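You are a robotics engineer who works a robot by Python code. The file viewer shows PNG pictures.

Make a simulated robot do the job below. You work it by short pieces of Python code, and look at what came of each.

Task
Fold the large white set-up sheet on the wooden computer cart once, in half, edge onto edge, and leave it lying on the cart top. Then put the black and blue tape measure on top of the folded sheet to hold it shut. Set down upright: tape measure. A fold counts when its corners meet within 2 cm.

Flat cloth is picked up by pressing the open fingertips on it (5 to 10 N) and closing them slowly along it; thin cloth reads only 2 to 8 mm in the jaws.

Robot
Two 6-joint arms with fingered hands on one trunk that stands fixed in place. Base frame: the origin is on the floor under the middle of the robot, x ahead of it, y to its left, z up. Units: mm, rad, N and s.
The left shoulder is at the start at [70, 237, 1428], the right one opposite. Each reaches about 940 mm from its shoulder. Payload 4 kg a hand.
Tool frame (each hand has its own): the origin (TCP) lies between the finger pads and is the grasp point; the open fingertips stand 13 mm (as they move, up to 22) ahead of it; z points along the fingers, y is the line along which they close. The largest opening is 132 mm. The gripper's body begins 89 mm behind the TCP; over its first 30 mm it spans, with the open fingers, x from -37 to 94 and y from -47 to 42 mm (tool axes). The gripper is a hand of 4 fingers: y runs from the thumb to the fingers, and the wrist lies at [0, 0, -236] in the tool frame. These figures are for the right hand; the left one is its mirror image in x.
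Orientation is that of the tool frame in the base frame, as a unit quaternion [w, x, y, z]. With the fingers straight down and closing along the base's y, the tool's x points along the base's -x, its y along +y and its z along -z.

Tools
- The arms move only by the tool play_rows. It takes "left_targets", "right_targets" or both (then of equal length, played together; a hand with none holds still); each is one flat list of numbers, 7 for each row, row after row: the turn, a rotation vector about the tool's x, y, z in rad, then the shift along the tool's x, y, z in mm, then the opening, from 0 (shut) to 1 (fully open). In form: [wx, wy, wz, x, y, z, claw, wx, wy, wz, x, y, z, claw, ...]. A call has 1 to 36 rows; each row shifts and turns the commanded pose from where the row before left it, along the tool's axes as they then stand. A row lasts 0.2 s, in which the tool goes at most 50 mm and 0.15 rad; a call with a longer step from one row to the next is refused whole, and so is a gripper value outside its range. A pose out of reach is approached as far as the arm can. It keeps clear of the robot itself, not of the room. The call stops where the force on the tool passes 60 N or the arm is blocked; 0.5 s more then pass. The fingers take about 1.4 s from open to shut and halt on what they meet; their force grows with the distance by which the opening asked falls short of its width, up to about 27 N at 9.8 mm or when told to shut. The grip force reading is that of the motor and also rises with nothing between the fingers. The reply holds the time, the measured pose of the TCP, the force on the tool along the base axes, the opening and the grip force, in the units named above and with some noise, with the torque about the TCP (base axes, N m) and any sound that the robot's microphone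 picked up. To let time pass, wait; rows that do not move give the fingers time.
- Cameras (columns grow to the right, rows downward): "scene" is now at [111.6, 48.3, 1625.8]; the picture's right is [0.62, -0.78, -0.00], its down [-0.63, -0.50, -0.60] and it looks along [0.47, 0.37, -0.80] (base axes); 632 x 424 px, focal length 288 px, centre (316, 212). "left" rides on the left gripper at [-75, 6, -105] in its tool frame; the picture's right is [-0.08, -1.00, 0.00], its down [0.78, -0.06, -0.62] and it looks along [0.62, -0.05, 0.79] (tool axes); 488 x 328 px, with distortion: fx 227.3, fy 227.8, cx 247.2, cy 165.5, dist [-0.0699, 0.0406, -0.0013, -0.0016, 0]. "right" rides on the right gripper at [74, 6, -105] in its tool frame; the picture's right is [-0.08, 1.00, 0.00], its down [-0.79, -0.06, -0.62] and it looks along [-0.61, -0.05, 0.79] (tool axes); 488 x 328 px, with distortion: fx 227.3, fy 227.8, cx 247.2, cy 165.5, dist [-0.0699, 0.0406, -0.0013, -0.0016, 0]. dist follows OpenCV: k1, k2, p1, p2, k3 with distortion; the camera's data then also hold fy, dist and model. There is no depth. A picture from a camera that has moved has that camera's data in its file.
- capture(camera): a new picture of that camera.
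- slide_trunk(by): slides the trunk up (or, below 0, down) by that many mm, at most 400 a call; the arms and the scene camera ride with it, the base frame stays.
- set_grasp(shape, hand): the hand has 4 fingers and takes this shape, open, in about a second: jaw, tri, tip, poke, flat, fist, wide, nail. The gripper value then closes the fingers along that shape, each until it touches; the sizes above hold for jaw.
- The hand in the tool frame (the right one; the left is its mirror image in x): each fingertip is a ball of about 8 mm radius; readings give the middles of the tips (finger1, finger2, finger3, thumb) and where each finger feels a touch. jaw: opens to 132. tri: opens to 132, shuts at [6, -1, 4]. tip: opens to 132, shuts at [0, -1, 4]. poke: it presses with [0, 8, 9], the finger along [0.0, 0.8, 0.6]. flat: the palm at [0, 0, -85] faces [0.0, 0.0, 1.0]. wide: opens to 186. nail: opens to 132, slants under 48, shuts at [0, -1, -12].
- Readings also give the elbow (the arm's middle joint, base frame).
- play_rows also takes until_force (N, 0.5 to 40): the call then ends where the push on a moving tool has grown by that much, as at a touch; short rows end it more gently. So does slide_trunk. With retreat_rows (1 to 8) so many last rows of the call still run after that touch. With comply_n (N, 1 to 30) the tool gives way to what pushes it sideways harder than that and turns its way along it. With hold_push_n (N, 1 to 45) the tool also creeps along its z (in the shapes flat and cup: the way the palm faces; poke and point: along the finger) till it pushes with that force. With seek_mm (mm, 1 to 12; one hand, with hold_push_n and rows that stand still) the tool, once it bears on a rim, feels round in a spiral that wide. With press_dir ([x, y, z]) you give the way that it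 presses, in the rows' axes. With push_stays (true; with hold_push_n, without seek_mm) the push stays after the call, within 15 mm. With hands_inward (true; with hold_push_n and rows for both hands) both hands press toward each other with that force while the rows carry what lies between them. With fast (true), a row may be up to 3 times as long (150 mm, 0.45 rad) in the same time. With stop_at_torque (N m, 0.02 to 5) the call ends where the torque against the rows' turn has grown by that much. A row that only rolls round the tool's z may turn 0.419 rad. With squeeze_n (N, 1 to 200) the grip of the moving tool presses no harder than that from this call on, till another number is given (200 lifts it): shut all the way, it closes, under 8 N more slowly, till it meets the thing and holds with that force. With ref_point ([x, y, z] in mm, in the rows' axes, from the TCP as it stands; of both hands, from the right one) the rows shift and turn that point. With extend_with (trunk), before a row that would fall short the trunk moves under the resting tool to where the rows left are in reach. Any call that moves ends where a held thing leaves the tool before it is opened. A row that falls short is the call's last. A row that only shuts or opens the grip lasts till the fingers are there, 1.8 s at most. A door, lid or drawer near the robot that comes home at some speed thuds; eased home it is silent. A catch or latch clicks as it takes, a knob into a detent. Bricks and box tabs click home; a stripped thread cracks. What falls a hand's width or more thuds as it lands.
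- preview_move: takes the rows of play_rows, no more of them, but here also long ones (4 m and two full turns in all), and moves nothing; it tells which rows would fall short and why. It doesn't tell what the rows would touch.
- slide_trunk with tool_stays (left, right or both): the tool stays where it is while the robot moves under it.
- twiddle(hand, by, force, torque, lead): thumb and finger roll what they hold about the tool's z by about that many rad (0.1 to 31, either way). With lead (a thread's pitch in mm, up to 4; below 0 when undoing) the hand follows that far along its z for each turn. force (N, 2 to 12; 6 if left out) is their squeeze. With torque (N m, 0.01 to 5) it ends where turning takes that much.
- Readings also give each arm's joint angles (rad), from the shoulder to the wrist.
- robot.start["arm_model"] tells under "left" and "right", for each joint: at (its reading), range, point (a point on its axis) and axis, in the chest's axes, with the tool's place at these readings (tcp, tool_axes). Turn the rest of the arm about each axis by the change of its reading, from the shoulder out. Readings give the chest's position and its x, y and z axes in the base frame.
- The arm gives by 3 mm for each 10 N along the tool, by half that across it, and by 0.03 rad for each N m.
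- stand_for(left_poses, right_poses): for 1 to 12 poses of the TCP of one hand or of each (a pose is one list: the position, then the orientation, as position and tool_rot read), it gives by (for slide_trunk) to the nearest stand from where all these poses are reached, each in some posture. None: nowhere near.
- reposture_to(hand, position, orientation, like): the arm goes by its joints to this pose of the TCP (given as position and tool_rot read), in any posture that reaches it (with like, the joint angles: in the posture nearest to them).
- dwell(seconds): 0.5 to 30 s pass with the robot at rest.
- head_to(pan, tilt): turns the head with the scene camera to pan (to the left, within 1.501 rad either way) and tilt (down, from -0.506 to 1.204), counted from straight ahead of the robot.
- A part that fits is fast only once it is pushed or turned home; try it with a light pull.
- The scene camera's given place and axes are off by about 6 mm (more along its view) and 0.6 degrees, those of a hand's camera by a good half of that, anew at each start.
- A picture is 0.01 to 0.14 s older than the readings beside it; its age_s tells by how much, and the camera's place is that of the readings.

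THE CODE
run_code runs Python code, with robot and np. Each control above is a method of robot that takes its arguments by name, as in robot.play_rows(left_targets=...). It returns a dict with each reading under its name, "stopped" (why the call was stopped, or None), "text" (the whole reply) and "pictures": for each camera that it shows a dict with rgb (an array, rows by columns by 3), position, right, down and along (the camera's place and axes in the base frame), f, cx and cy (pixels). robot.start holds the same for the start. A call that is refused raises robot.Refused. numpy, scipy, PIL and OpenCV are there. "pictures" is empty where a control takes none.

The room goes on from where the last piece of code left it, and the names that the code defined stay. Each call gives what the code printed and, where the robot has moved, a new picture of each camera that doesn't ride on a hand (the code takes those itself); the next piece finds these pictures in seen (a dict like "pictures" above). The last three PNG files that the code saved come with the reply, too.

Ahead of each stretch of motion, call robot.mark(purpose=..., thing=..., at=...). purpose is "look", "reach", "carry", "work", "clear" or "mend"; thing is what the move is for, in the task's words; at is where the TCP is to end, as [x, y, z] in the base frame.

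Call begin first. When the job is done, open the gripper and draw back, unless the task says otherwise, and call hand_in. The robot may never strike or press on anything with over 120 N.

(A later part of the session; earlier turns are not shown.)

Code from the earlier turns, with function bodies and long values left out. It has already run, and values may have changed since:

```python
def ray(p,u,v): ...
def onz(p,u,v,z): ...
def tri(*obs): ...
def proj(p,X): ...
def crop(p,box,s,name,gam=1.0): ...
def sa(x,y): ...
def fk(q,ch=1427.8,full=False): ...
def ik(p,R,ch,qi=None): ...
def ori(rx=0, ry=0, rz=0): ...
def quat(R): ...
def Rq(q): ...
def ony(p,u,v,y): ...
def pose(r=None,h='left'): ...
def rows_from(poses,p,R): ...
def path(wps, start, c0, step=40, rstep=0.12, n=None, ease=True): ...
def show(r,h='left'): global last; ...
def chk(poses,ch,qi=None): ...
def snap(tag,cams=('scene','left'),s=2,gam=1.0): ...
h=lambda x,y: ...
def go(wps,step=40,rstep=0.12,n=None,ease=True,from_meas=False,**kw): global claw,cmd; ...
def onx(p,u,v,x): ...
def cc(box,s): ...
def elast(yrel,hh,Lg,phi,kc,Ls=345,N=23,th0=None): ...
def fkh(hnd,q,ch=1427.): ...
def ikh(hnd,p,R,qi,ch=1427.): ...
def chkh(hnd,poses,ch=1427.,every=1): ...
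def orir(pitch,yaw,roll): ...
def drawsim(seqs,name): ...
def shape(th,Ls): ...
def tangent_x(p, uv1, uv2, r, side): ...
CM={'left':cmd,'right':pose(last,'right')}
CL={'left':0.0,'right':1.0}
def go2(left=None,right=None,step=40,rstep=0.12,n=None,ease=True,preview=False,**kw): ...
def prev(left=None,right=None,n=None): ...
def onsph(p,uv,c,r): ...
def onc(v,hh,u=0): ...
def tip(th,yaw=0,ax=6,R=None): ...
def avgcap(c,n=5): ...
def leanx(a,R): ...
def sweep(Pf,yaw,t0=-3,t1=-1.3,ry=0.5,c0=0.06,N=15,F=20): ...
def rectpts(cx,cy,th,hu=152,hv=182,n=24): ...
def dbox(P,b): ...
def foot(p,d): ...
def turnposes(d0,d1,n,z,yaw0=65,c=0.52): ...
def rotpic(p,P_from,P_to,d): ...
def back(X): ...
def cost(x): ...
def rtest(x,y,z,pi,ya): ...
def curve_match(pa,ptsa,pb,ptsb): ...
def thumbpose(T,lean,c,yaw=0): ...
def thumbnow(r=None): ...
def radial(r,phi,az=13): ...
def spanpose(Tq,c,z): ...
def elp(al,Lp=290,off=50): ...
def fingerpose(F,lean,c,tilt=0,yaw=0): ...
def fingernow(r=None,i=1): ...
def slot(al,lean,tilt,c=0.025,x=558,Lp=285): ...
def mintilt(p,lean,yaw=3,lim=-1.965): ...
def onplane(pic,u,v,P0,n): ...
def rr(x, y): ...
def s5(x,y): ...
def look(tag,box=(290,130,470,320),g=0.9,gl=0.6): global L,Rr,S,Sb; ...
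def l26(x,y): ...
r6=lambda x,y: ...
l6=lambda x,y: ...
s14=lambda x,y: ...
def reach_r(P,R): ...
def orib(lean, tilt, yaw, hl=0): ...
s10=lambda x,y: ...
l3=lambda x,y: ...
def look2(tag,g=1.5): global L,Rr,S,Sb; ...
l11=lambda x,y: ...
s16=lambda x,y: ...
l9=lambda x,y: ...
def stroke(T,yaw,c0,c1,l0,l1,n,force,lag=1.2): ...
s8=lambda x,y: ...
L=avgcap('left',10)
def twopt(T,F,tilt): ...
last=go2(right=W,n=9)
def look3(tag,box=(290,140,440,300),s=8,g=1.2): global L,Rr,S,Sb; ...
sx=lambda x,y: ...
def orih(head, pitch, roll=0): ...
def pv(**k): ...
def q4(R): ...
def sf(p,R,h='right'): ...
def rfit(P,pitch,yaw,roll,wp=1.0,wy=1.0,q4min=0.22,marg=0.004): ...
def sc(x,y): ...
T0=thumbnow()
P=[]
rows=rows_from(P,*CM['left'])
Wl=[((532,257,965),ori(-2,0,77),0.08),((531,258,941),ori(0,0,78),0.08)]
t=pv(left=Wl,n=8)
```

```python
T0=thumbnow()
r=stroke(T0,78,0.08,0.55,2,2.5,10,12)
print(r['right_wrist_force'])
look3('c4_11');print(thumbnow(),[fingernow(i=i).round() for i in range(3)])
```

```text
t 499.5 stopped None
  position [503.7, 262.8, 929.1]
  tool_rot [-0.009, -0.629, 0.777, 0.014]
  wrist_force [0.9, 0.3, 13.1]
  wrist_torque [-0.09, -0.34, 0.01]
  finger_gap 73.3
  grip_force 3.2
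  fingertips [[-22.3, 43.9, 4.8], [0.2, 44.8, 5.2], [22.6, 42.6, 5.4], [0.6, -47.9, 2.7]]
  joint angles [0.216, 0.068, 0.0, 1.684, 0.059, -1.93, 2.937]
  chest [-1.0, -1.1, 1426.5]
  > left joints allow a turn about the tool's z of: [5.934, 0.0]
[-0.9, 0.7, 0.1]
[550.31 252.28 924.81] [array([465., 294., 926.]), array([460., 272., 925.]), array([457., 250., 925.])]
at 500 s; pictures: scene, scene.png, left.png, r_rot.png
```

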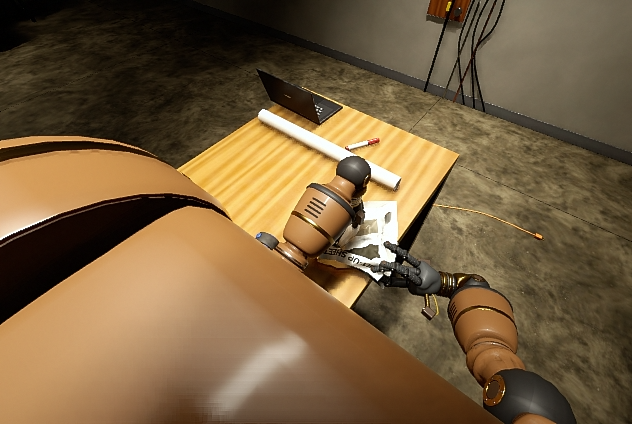

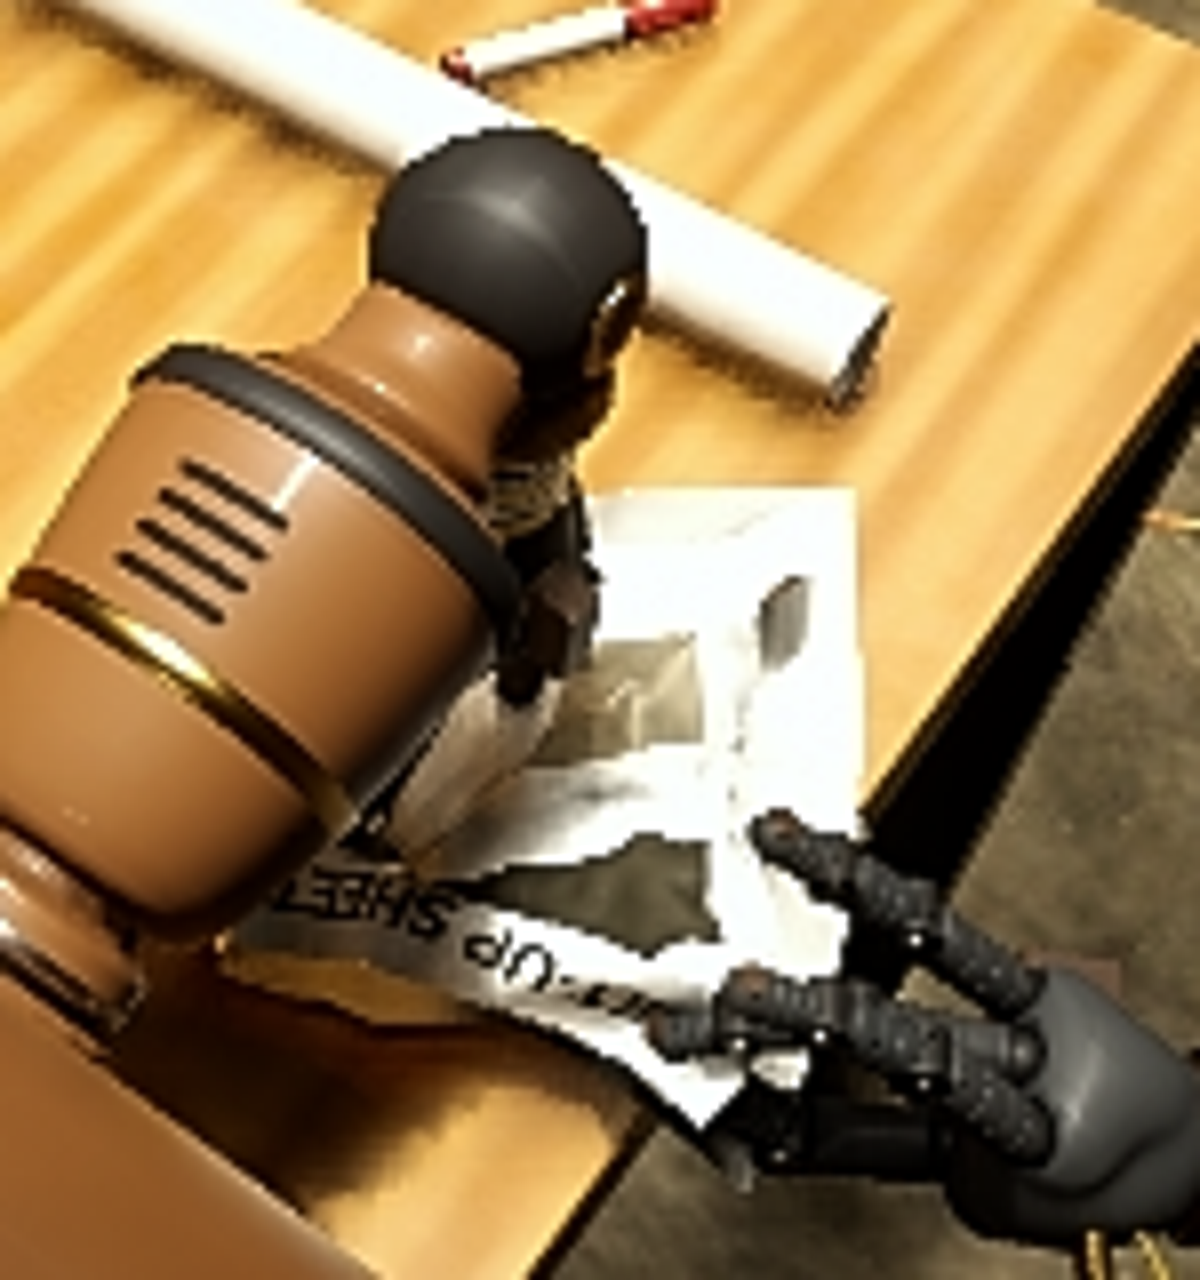

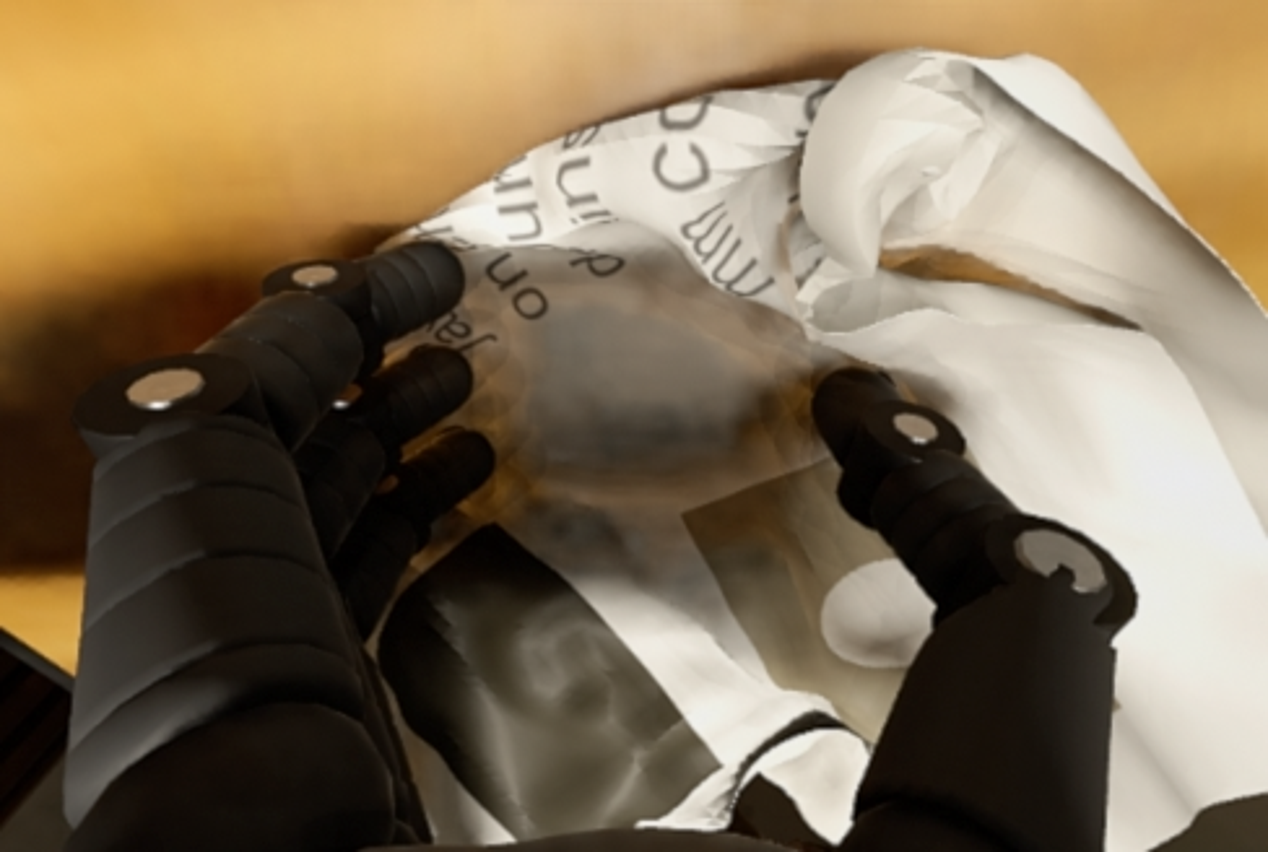

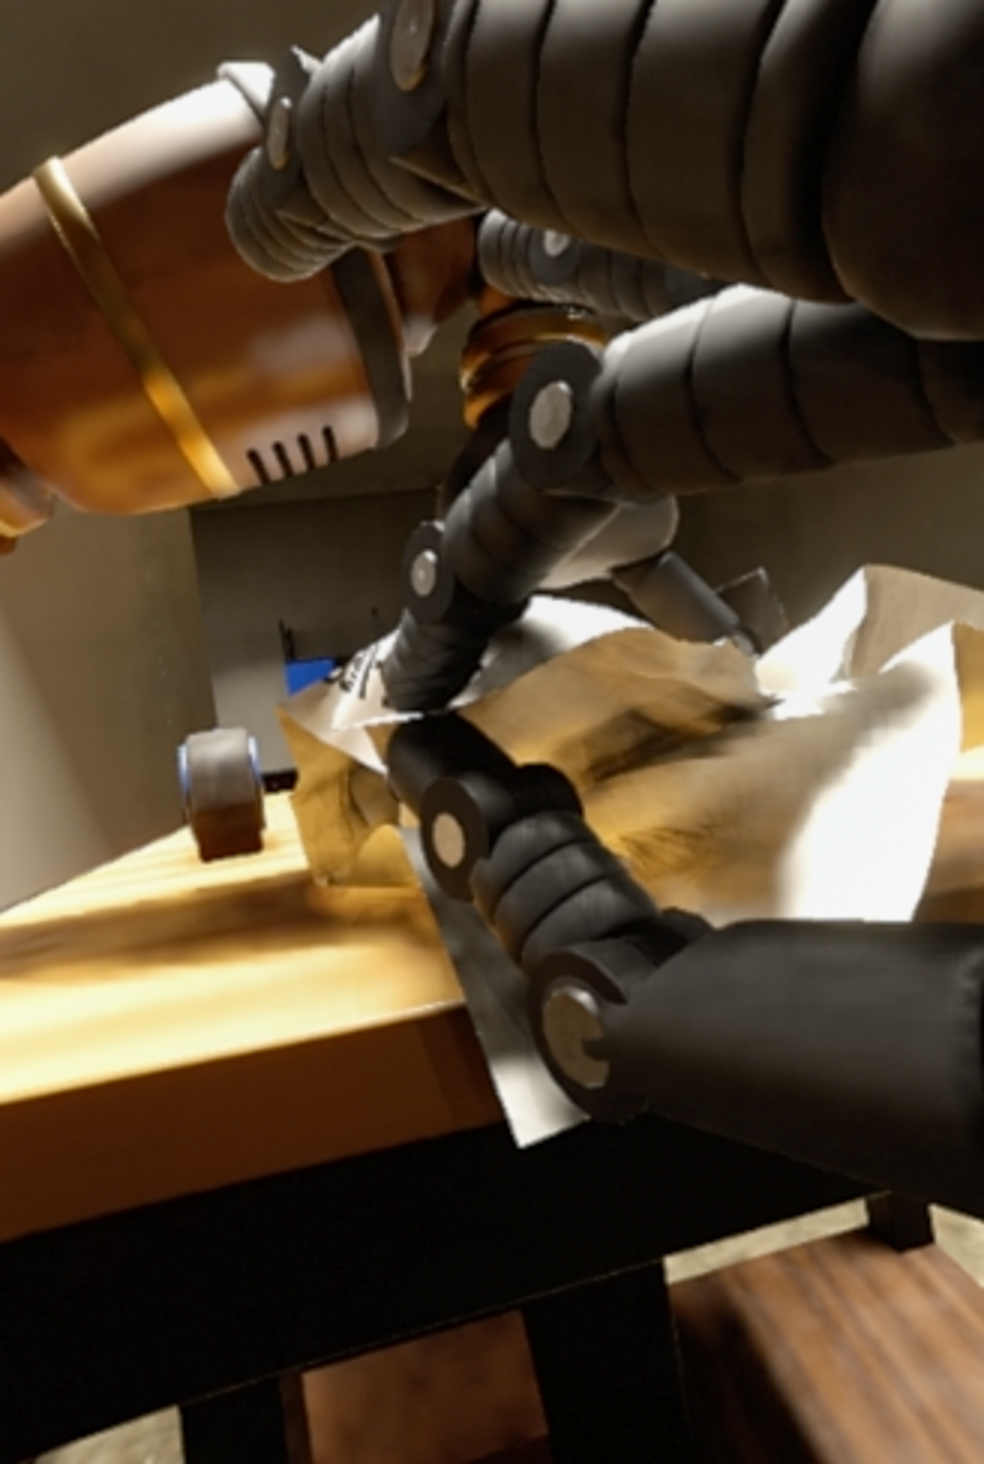

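```python
def stroke2(F,yaw,c0,c1,l0,l1,n,force,lag=1.2,F1=None,yaw1=None,tilt=0):
    s=np.r_[0,np.cumsum(np.r_[0.4,0.8,np.ones(n-4),0.8,0.4])];s/=s[-1]
    F=np.array(F,float);F1=F if F1 is None else np.array(F1,float);yaw1=yaw if yaw1 is None else yaw1
    P=[]
    for i in range(1,n+2):
        a=s[min(i,n)];b=np.interp(i-lag,np.arange(n+1),s)
        w=fingerpose(F+(F1-F)*a,l0+(l1-l0)*a,c0+(c1-c0)*a,tilt,yaw+(yaw1-yaw)*a);P.append((w[0],w[1],c0+(c1-c0)*b))
    P.append((P[-1][0],P[-1][1],c1))
    rows=rows_from(P,*CM['left'])
    t=robot.preview_move(left_targets=rows)['text']
    if 'every row is in reach' not in t: print(t[:300]);return None
    r=robot.play_rows(left_targets=rows,hold_push_n=force);show(r,'left')
    CM['left']=pose(r,'left');CL['left']=c1
    return r
F0=fingernow();print(F0)
robot.mark(purpose='work',thing='set-up sheet',at=[533,256,930])
r=stroke2(F0,78,0.55,1.0,1.5,0.5,10,13)
print(r['right_wrist_force'])
look3('c4_12');print(thumbnow(),[fingernow(i=i).round() for i in range(3)])
```

```text
[459.7  271.98 925.38]
t 503.1 stopped None
  position [530.0, 256.8, 930.7]
  tool_rot [-0.002, -0.63, 0.777, 0.0]
  wrist_force [-3.3, 0.9, 15.1]
  wrist_torque [-0.07, -0.36, -0.02]
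  finger_gap 130.9
  grip_force 0.1
  fingertips [[-23.1, 73.3, 5.9], [0.2, 73.9, 4.8], [22.8, 79.6, 2.2], [0.1, -69.8, 5.9]]
  joint angles [0.274, 0.056, 0.0, 1.606, 0.058, -1.885, 2.936]
  chest [-1.6, -1.4, 1426.8]
  > left_touch: [-, -, -, [0.0, -69.9, 15.9]]
  > left joints allow a turn about the tool's z of: [5.934, 0.0]
[0.6, 1.0, -0.2]
[598.25 242.26 924.62] [array([463., 295., 925.]), array([458., 272., 926.]), array([447., 251., 929.])]
at 503 s; pictures: scene, scene.png, left.png, r_rot.png
```

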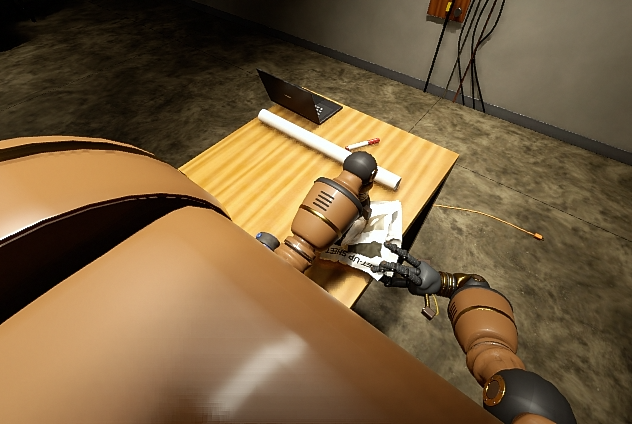

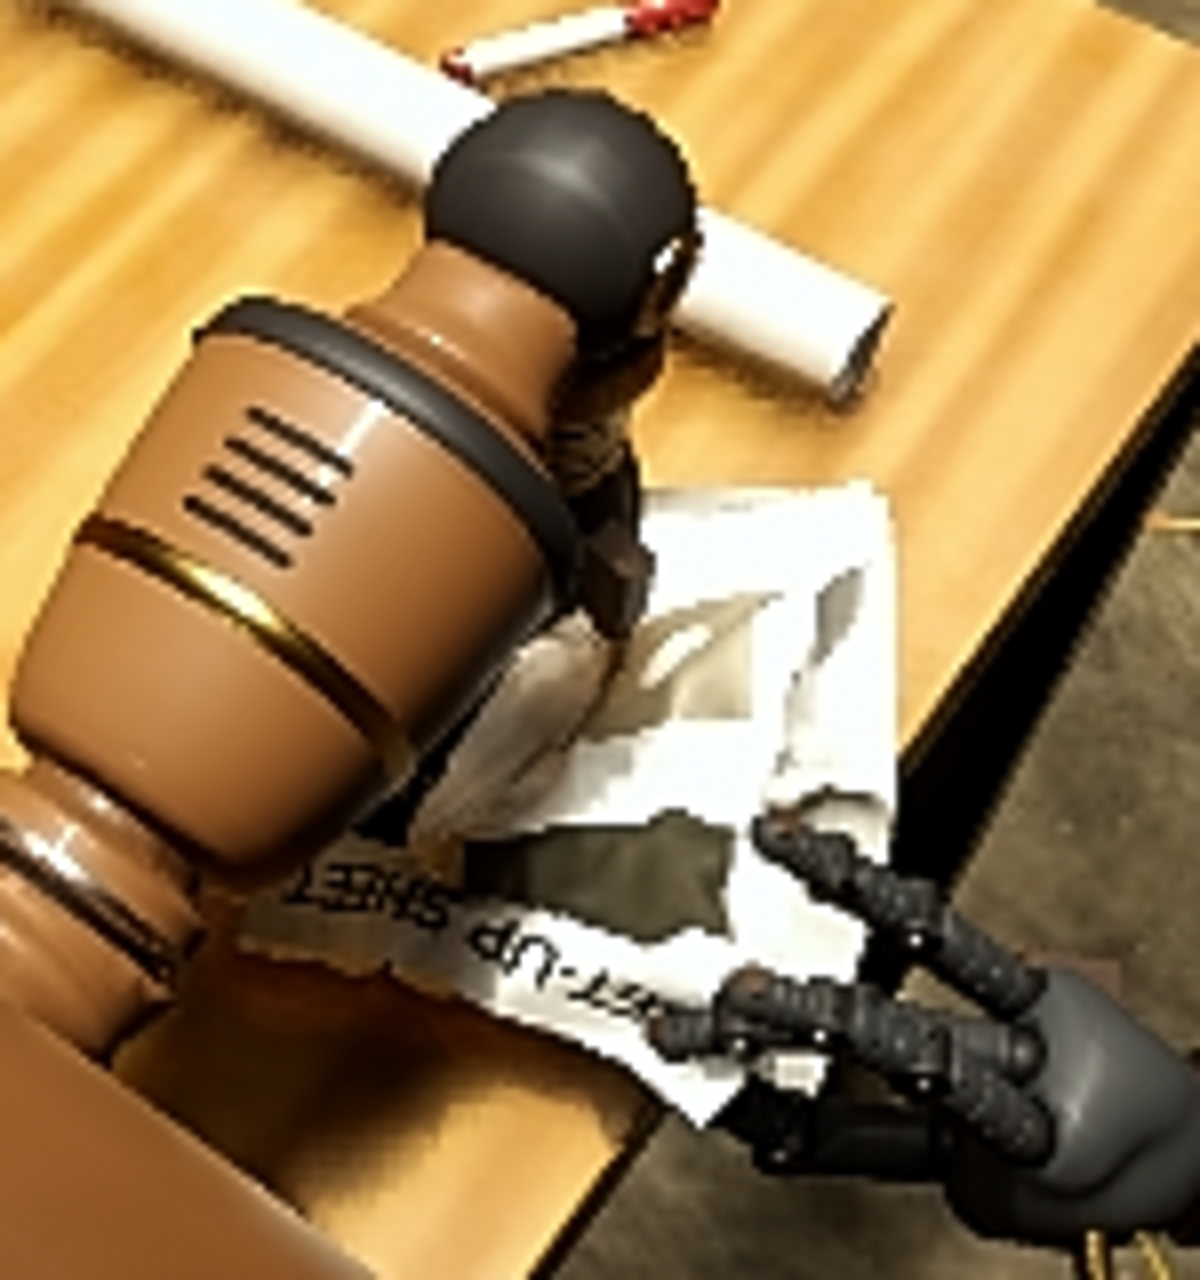

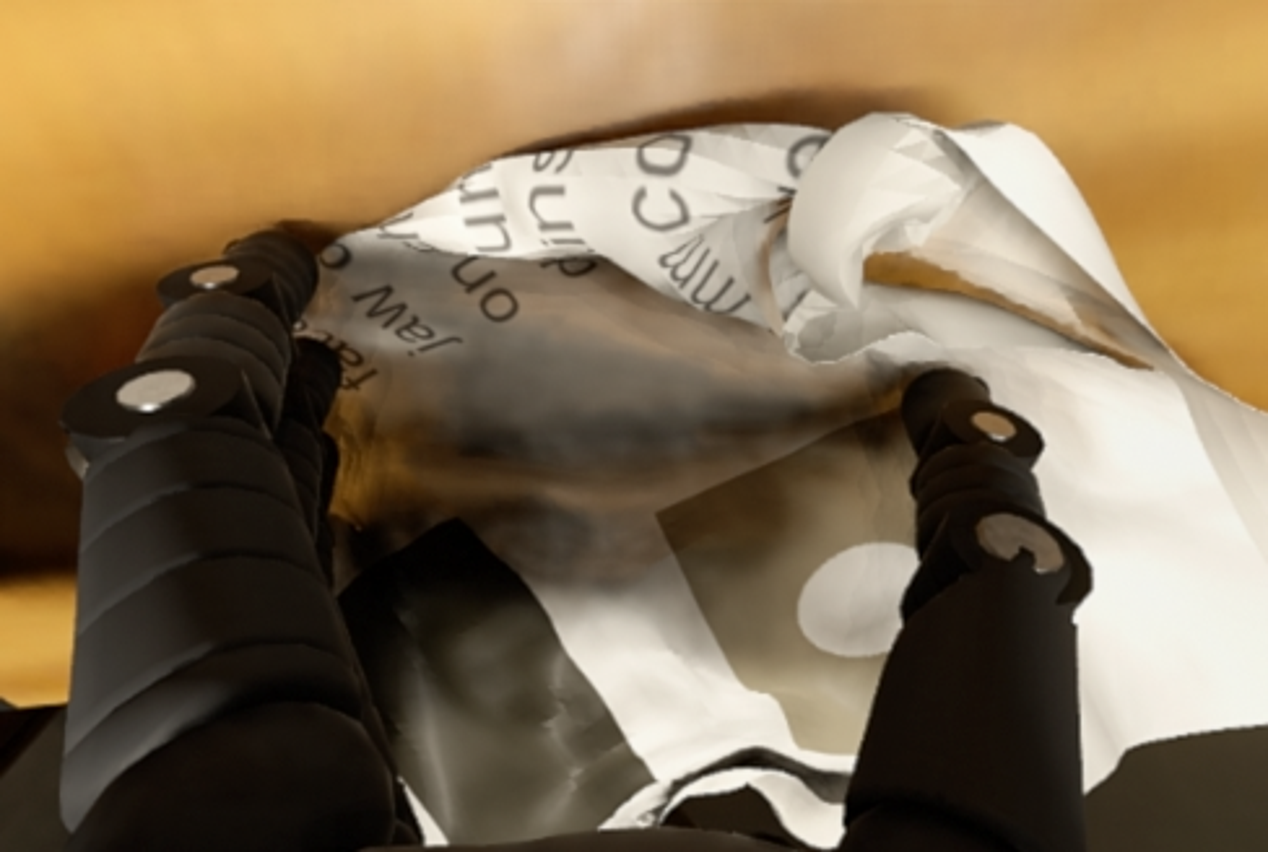

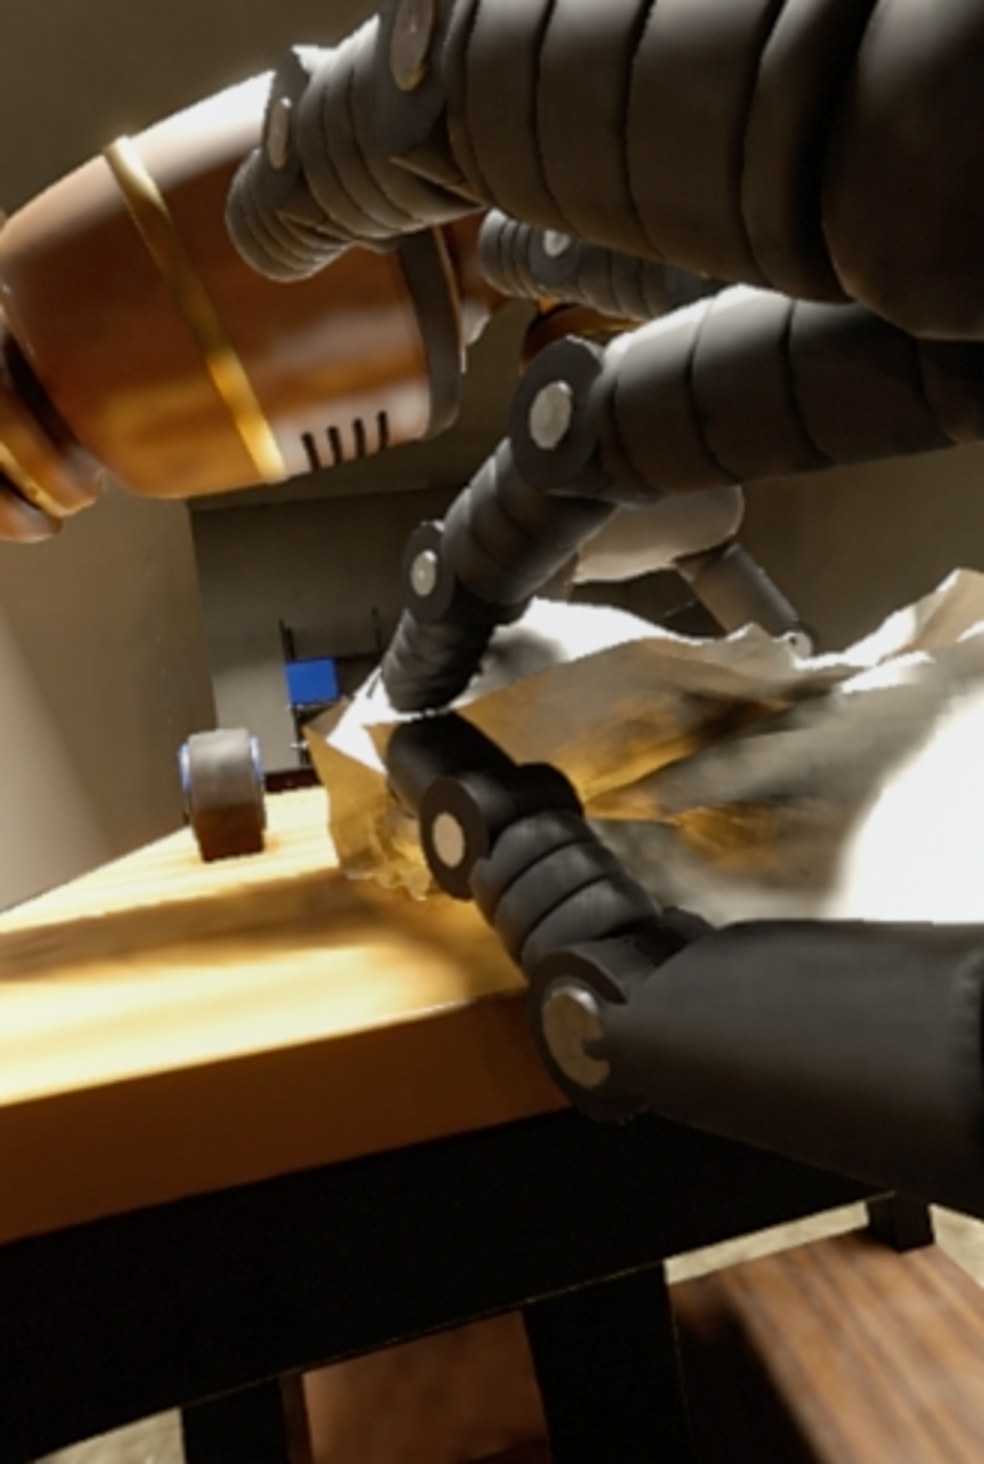

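```python
CM['left']=pose(last,'left')
Wl=[((531,258,985),ori(-6,0,76),0.95),((550,310,1040),orib(-12,11,62),0.95),((570,365,1055),orib(-24,10,55),1.0)]
t=pv(left=Wl,n=14);print(t)
if t=='OK':
    robot.mark(purpose='look',thing='set-up sheet',at=[570,365,1055])
    r=go2(left=Wl,n=11)
    look3('c4_13')
```

```text
OK
t 504.4 stopped stopped in row 4 (left hand): the held thing left the tool; the commanded pose is now the measured one
  position [530.8, 258.2, 963.6]
  tool_rot [0.017, -0.619, 0.785, -0.026]
  wrist_force [-0.9, 0.2, 0.6]
  wrist_torque [-0.01, 0.03, 0.0]
  finger_gap 128.4
  grip_force 3.2
  fingertips [[-22.6, 70.9, 6.0], [0.3, 71.6, 6.1], [22.9, 71.1, 6.7], [-0.1, -72.2, 4.7]]
  joint angles [0.258, 0.079, 0.0, 1.733, 0.103, -1.929, 2.927]
  chest [1.3, -0.3, 1427.7]
  > left joints allow a turn about the tool's z of: [5.934, 0.0]
  > stopped in row 4 (left hand): the held thing left the tool; the commanded pose is now the measured one
at 504 s; pictures: scene, scene.png, left.png, r_rot.png
```

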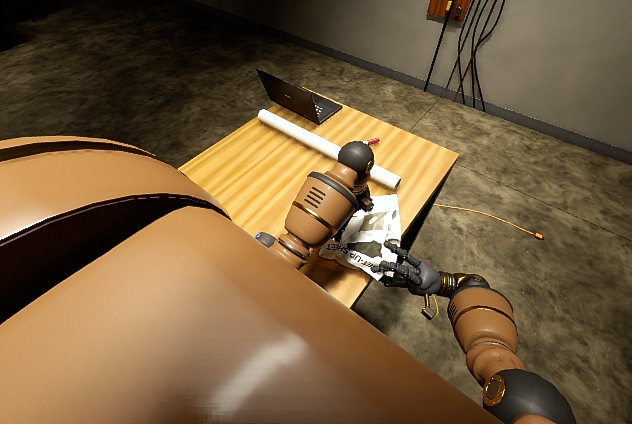

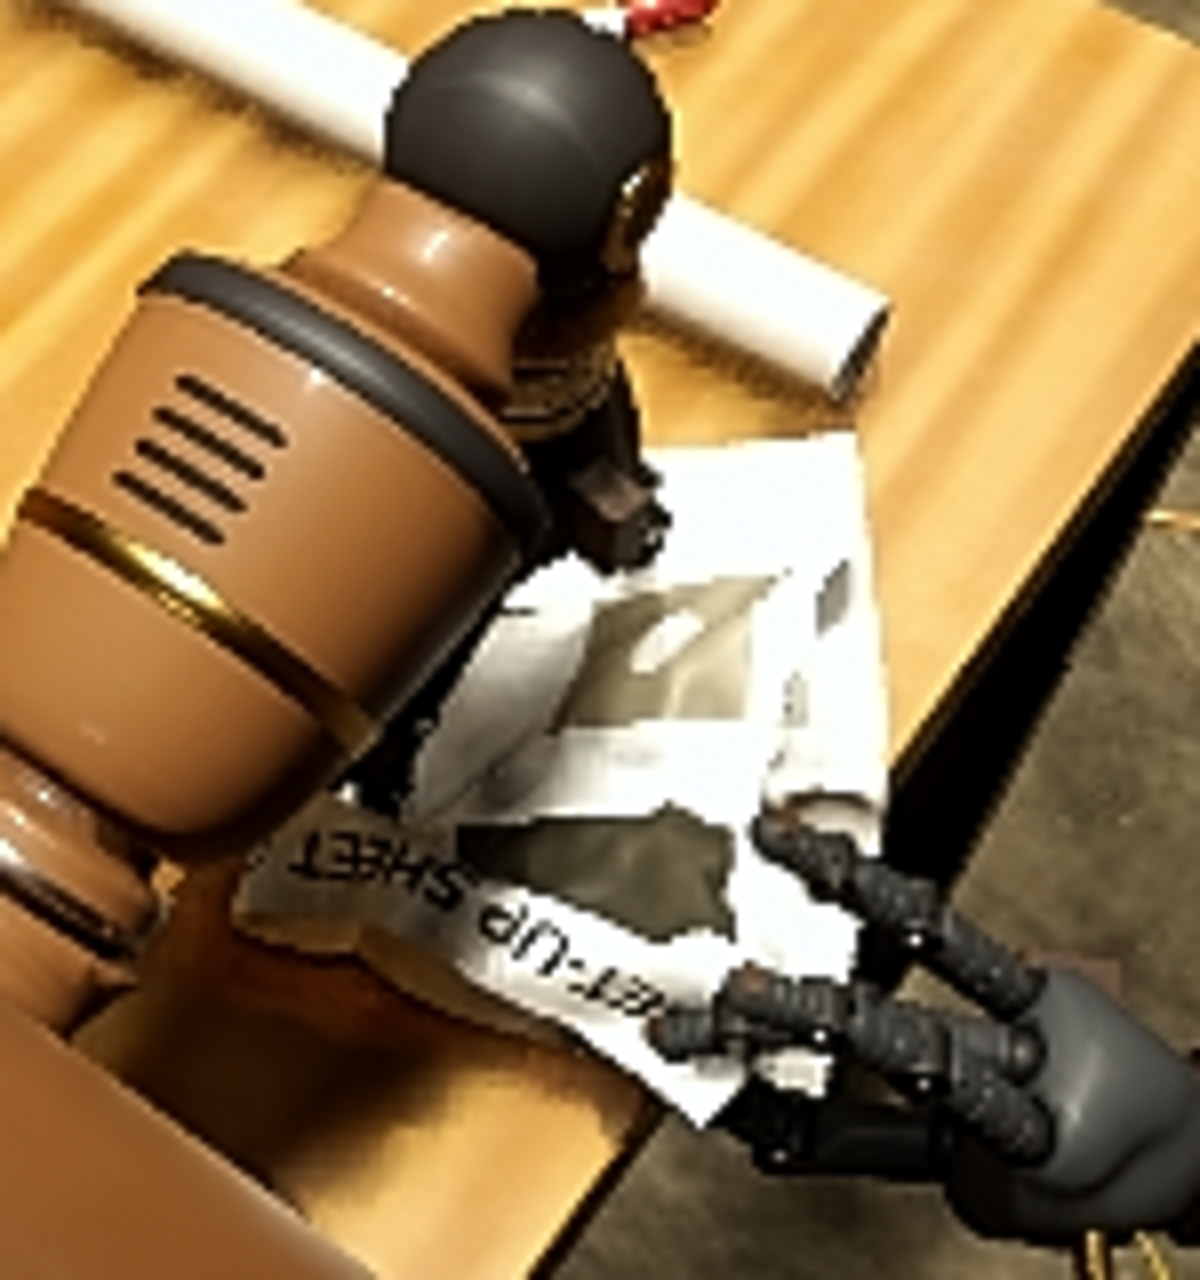

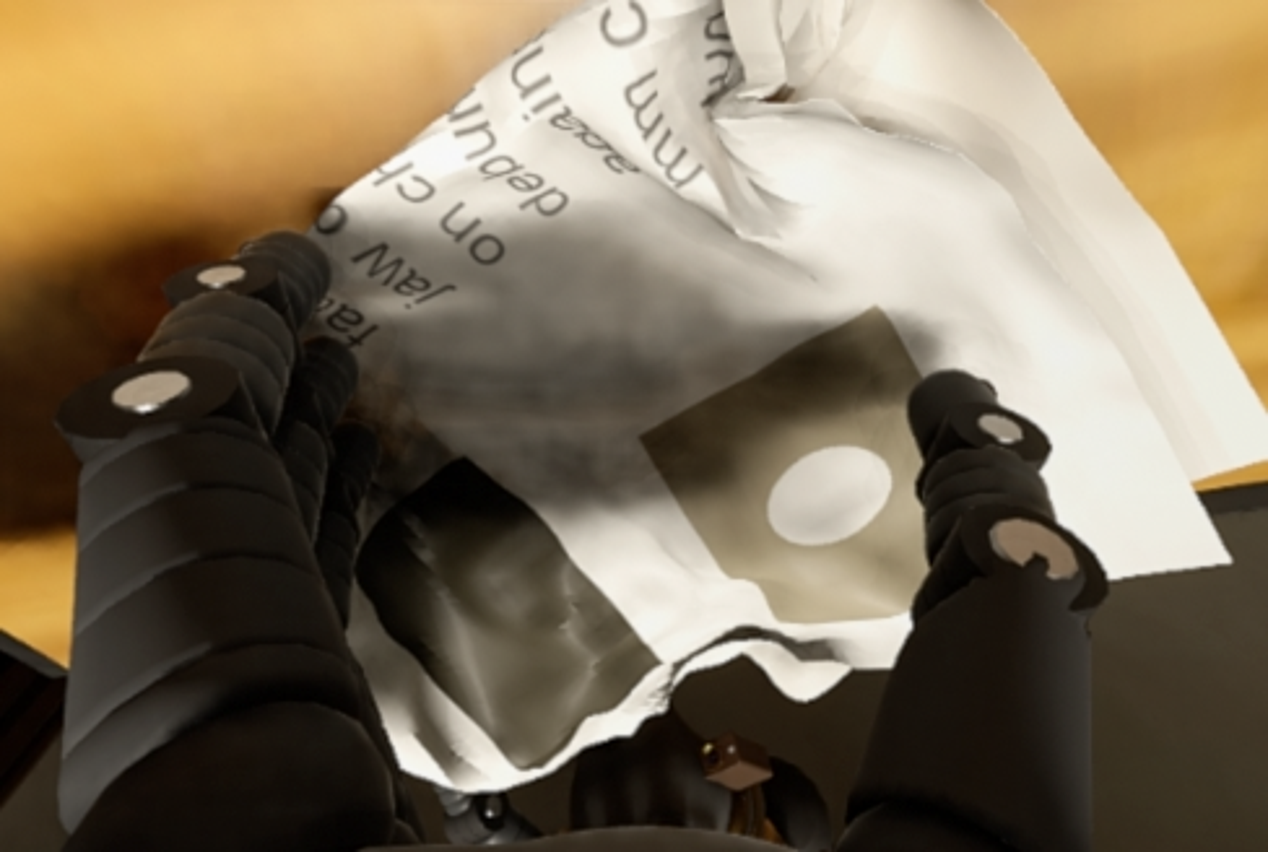

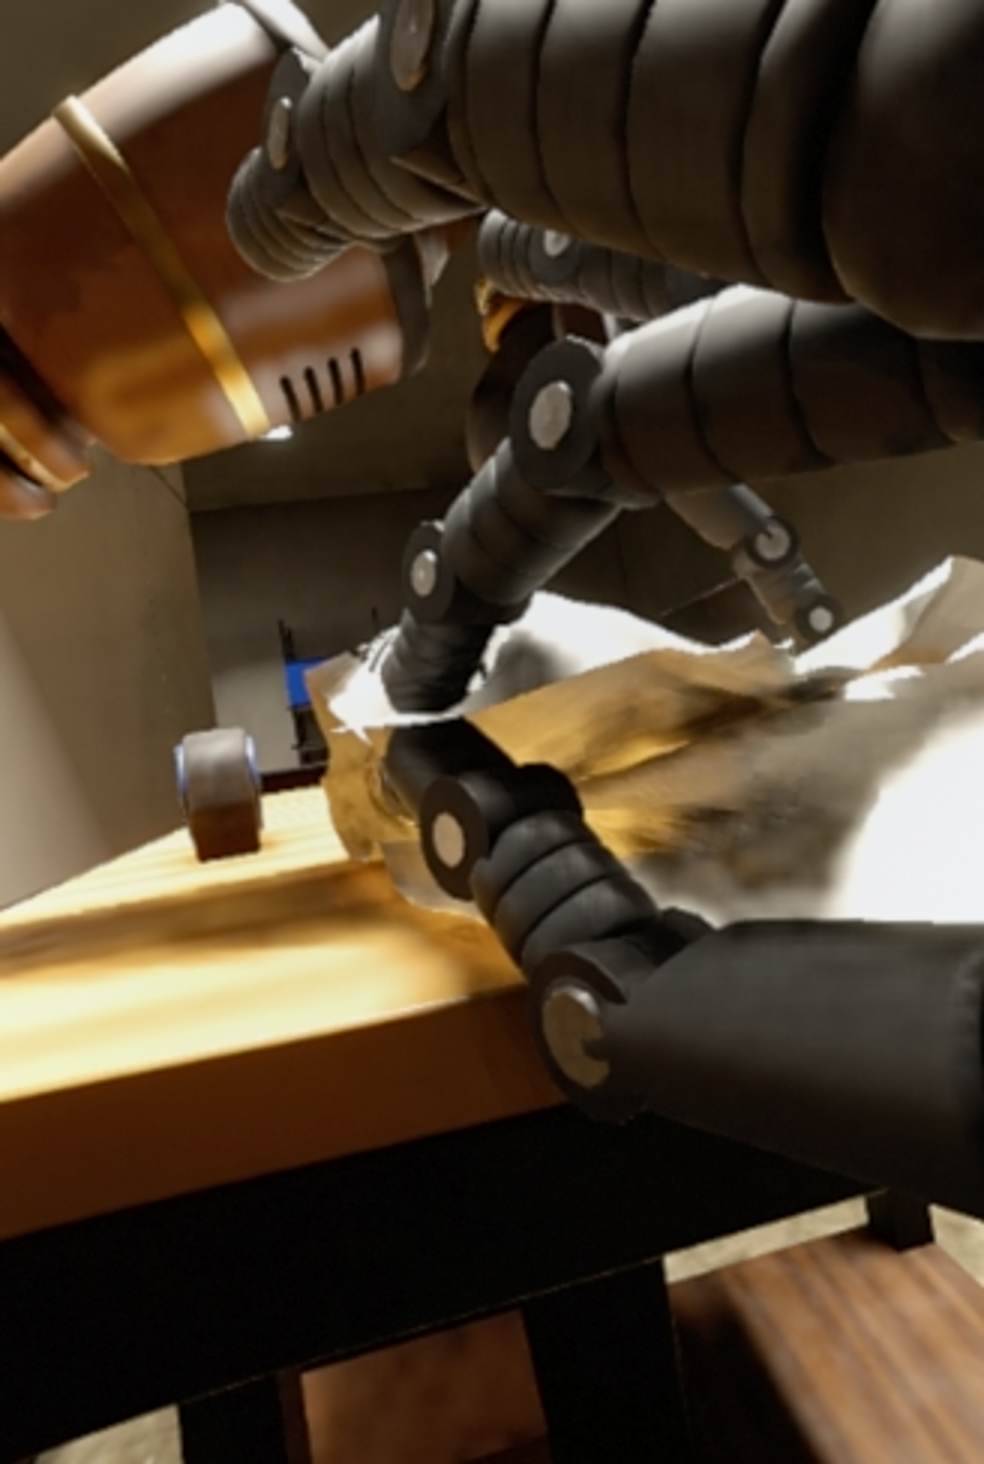

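```python
CM['left']=pose(last,'left');CL['left']=0.97
Wl=[((535,262,1005),ori(-8,0,75),0.97),((552,315,1045),orib(-13,11,62),1.0),((570,365,1055),orib(-24,10,55),1.0)]
t=pv(left=Wl,n=14);print(t)
if t=='OK':
    r=go2(left=Wl,n=9)
    look3('c4_14')
```

```text
OK
t 507.2 stopped None
  position [568.3, 362.9, 1056.0]
  tool_rot [-0.015, -0.467, 0.856, -0.221]
  wrist_force [0.3, -0.6, -0.3]
  wrist_torque [-0.01, 0.04, 0.02]
  finger_gap 132.1
  grip_force 0.1
  fingertips [[-23.1, 74.3, 5.4], [0.1, 73.9, 4.8], [23.0, 73.7, 6.4], [0.0, -76.5, 4.5]]
  joint angles [0.351, 0.623, 0.0, 1.611, 1.037, -1.731, 2.705]
  chest [0.2, -0.1, 1427.5]
  > left joints allow a turn about the tool's z of: [5.585, -0.175]
at 507 s; pictures: scene, scene.png, left.png, r_rot.png
```

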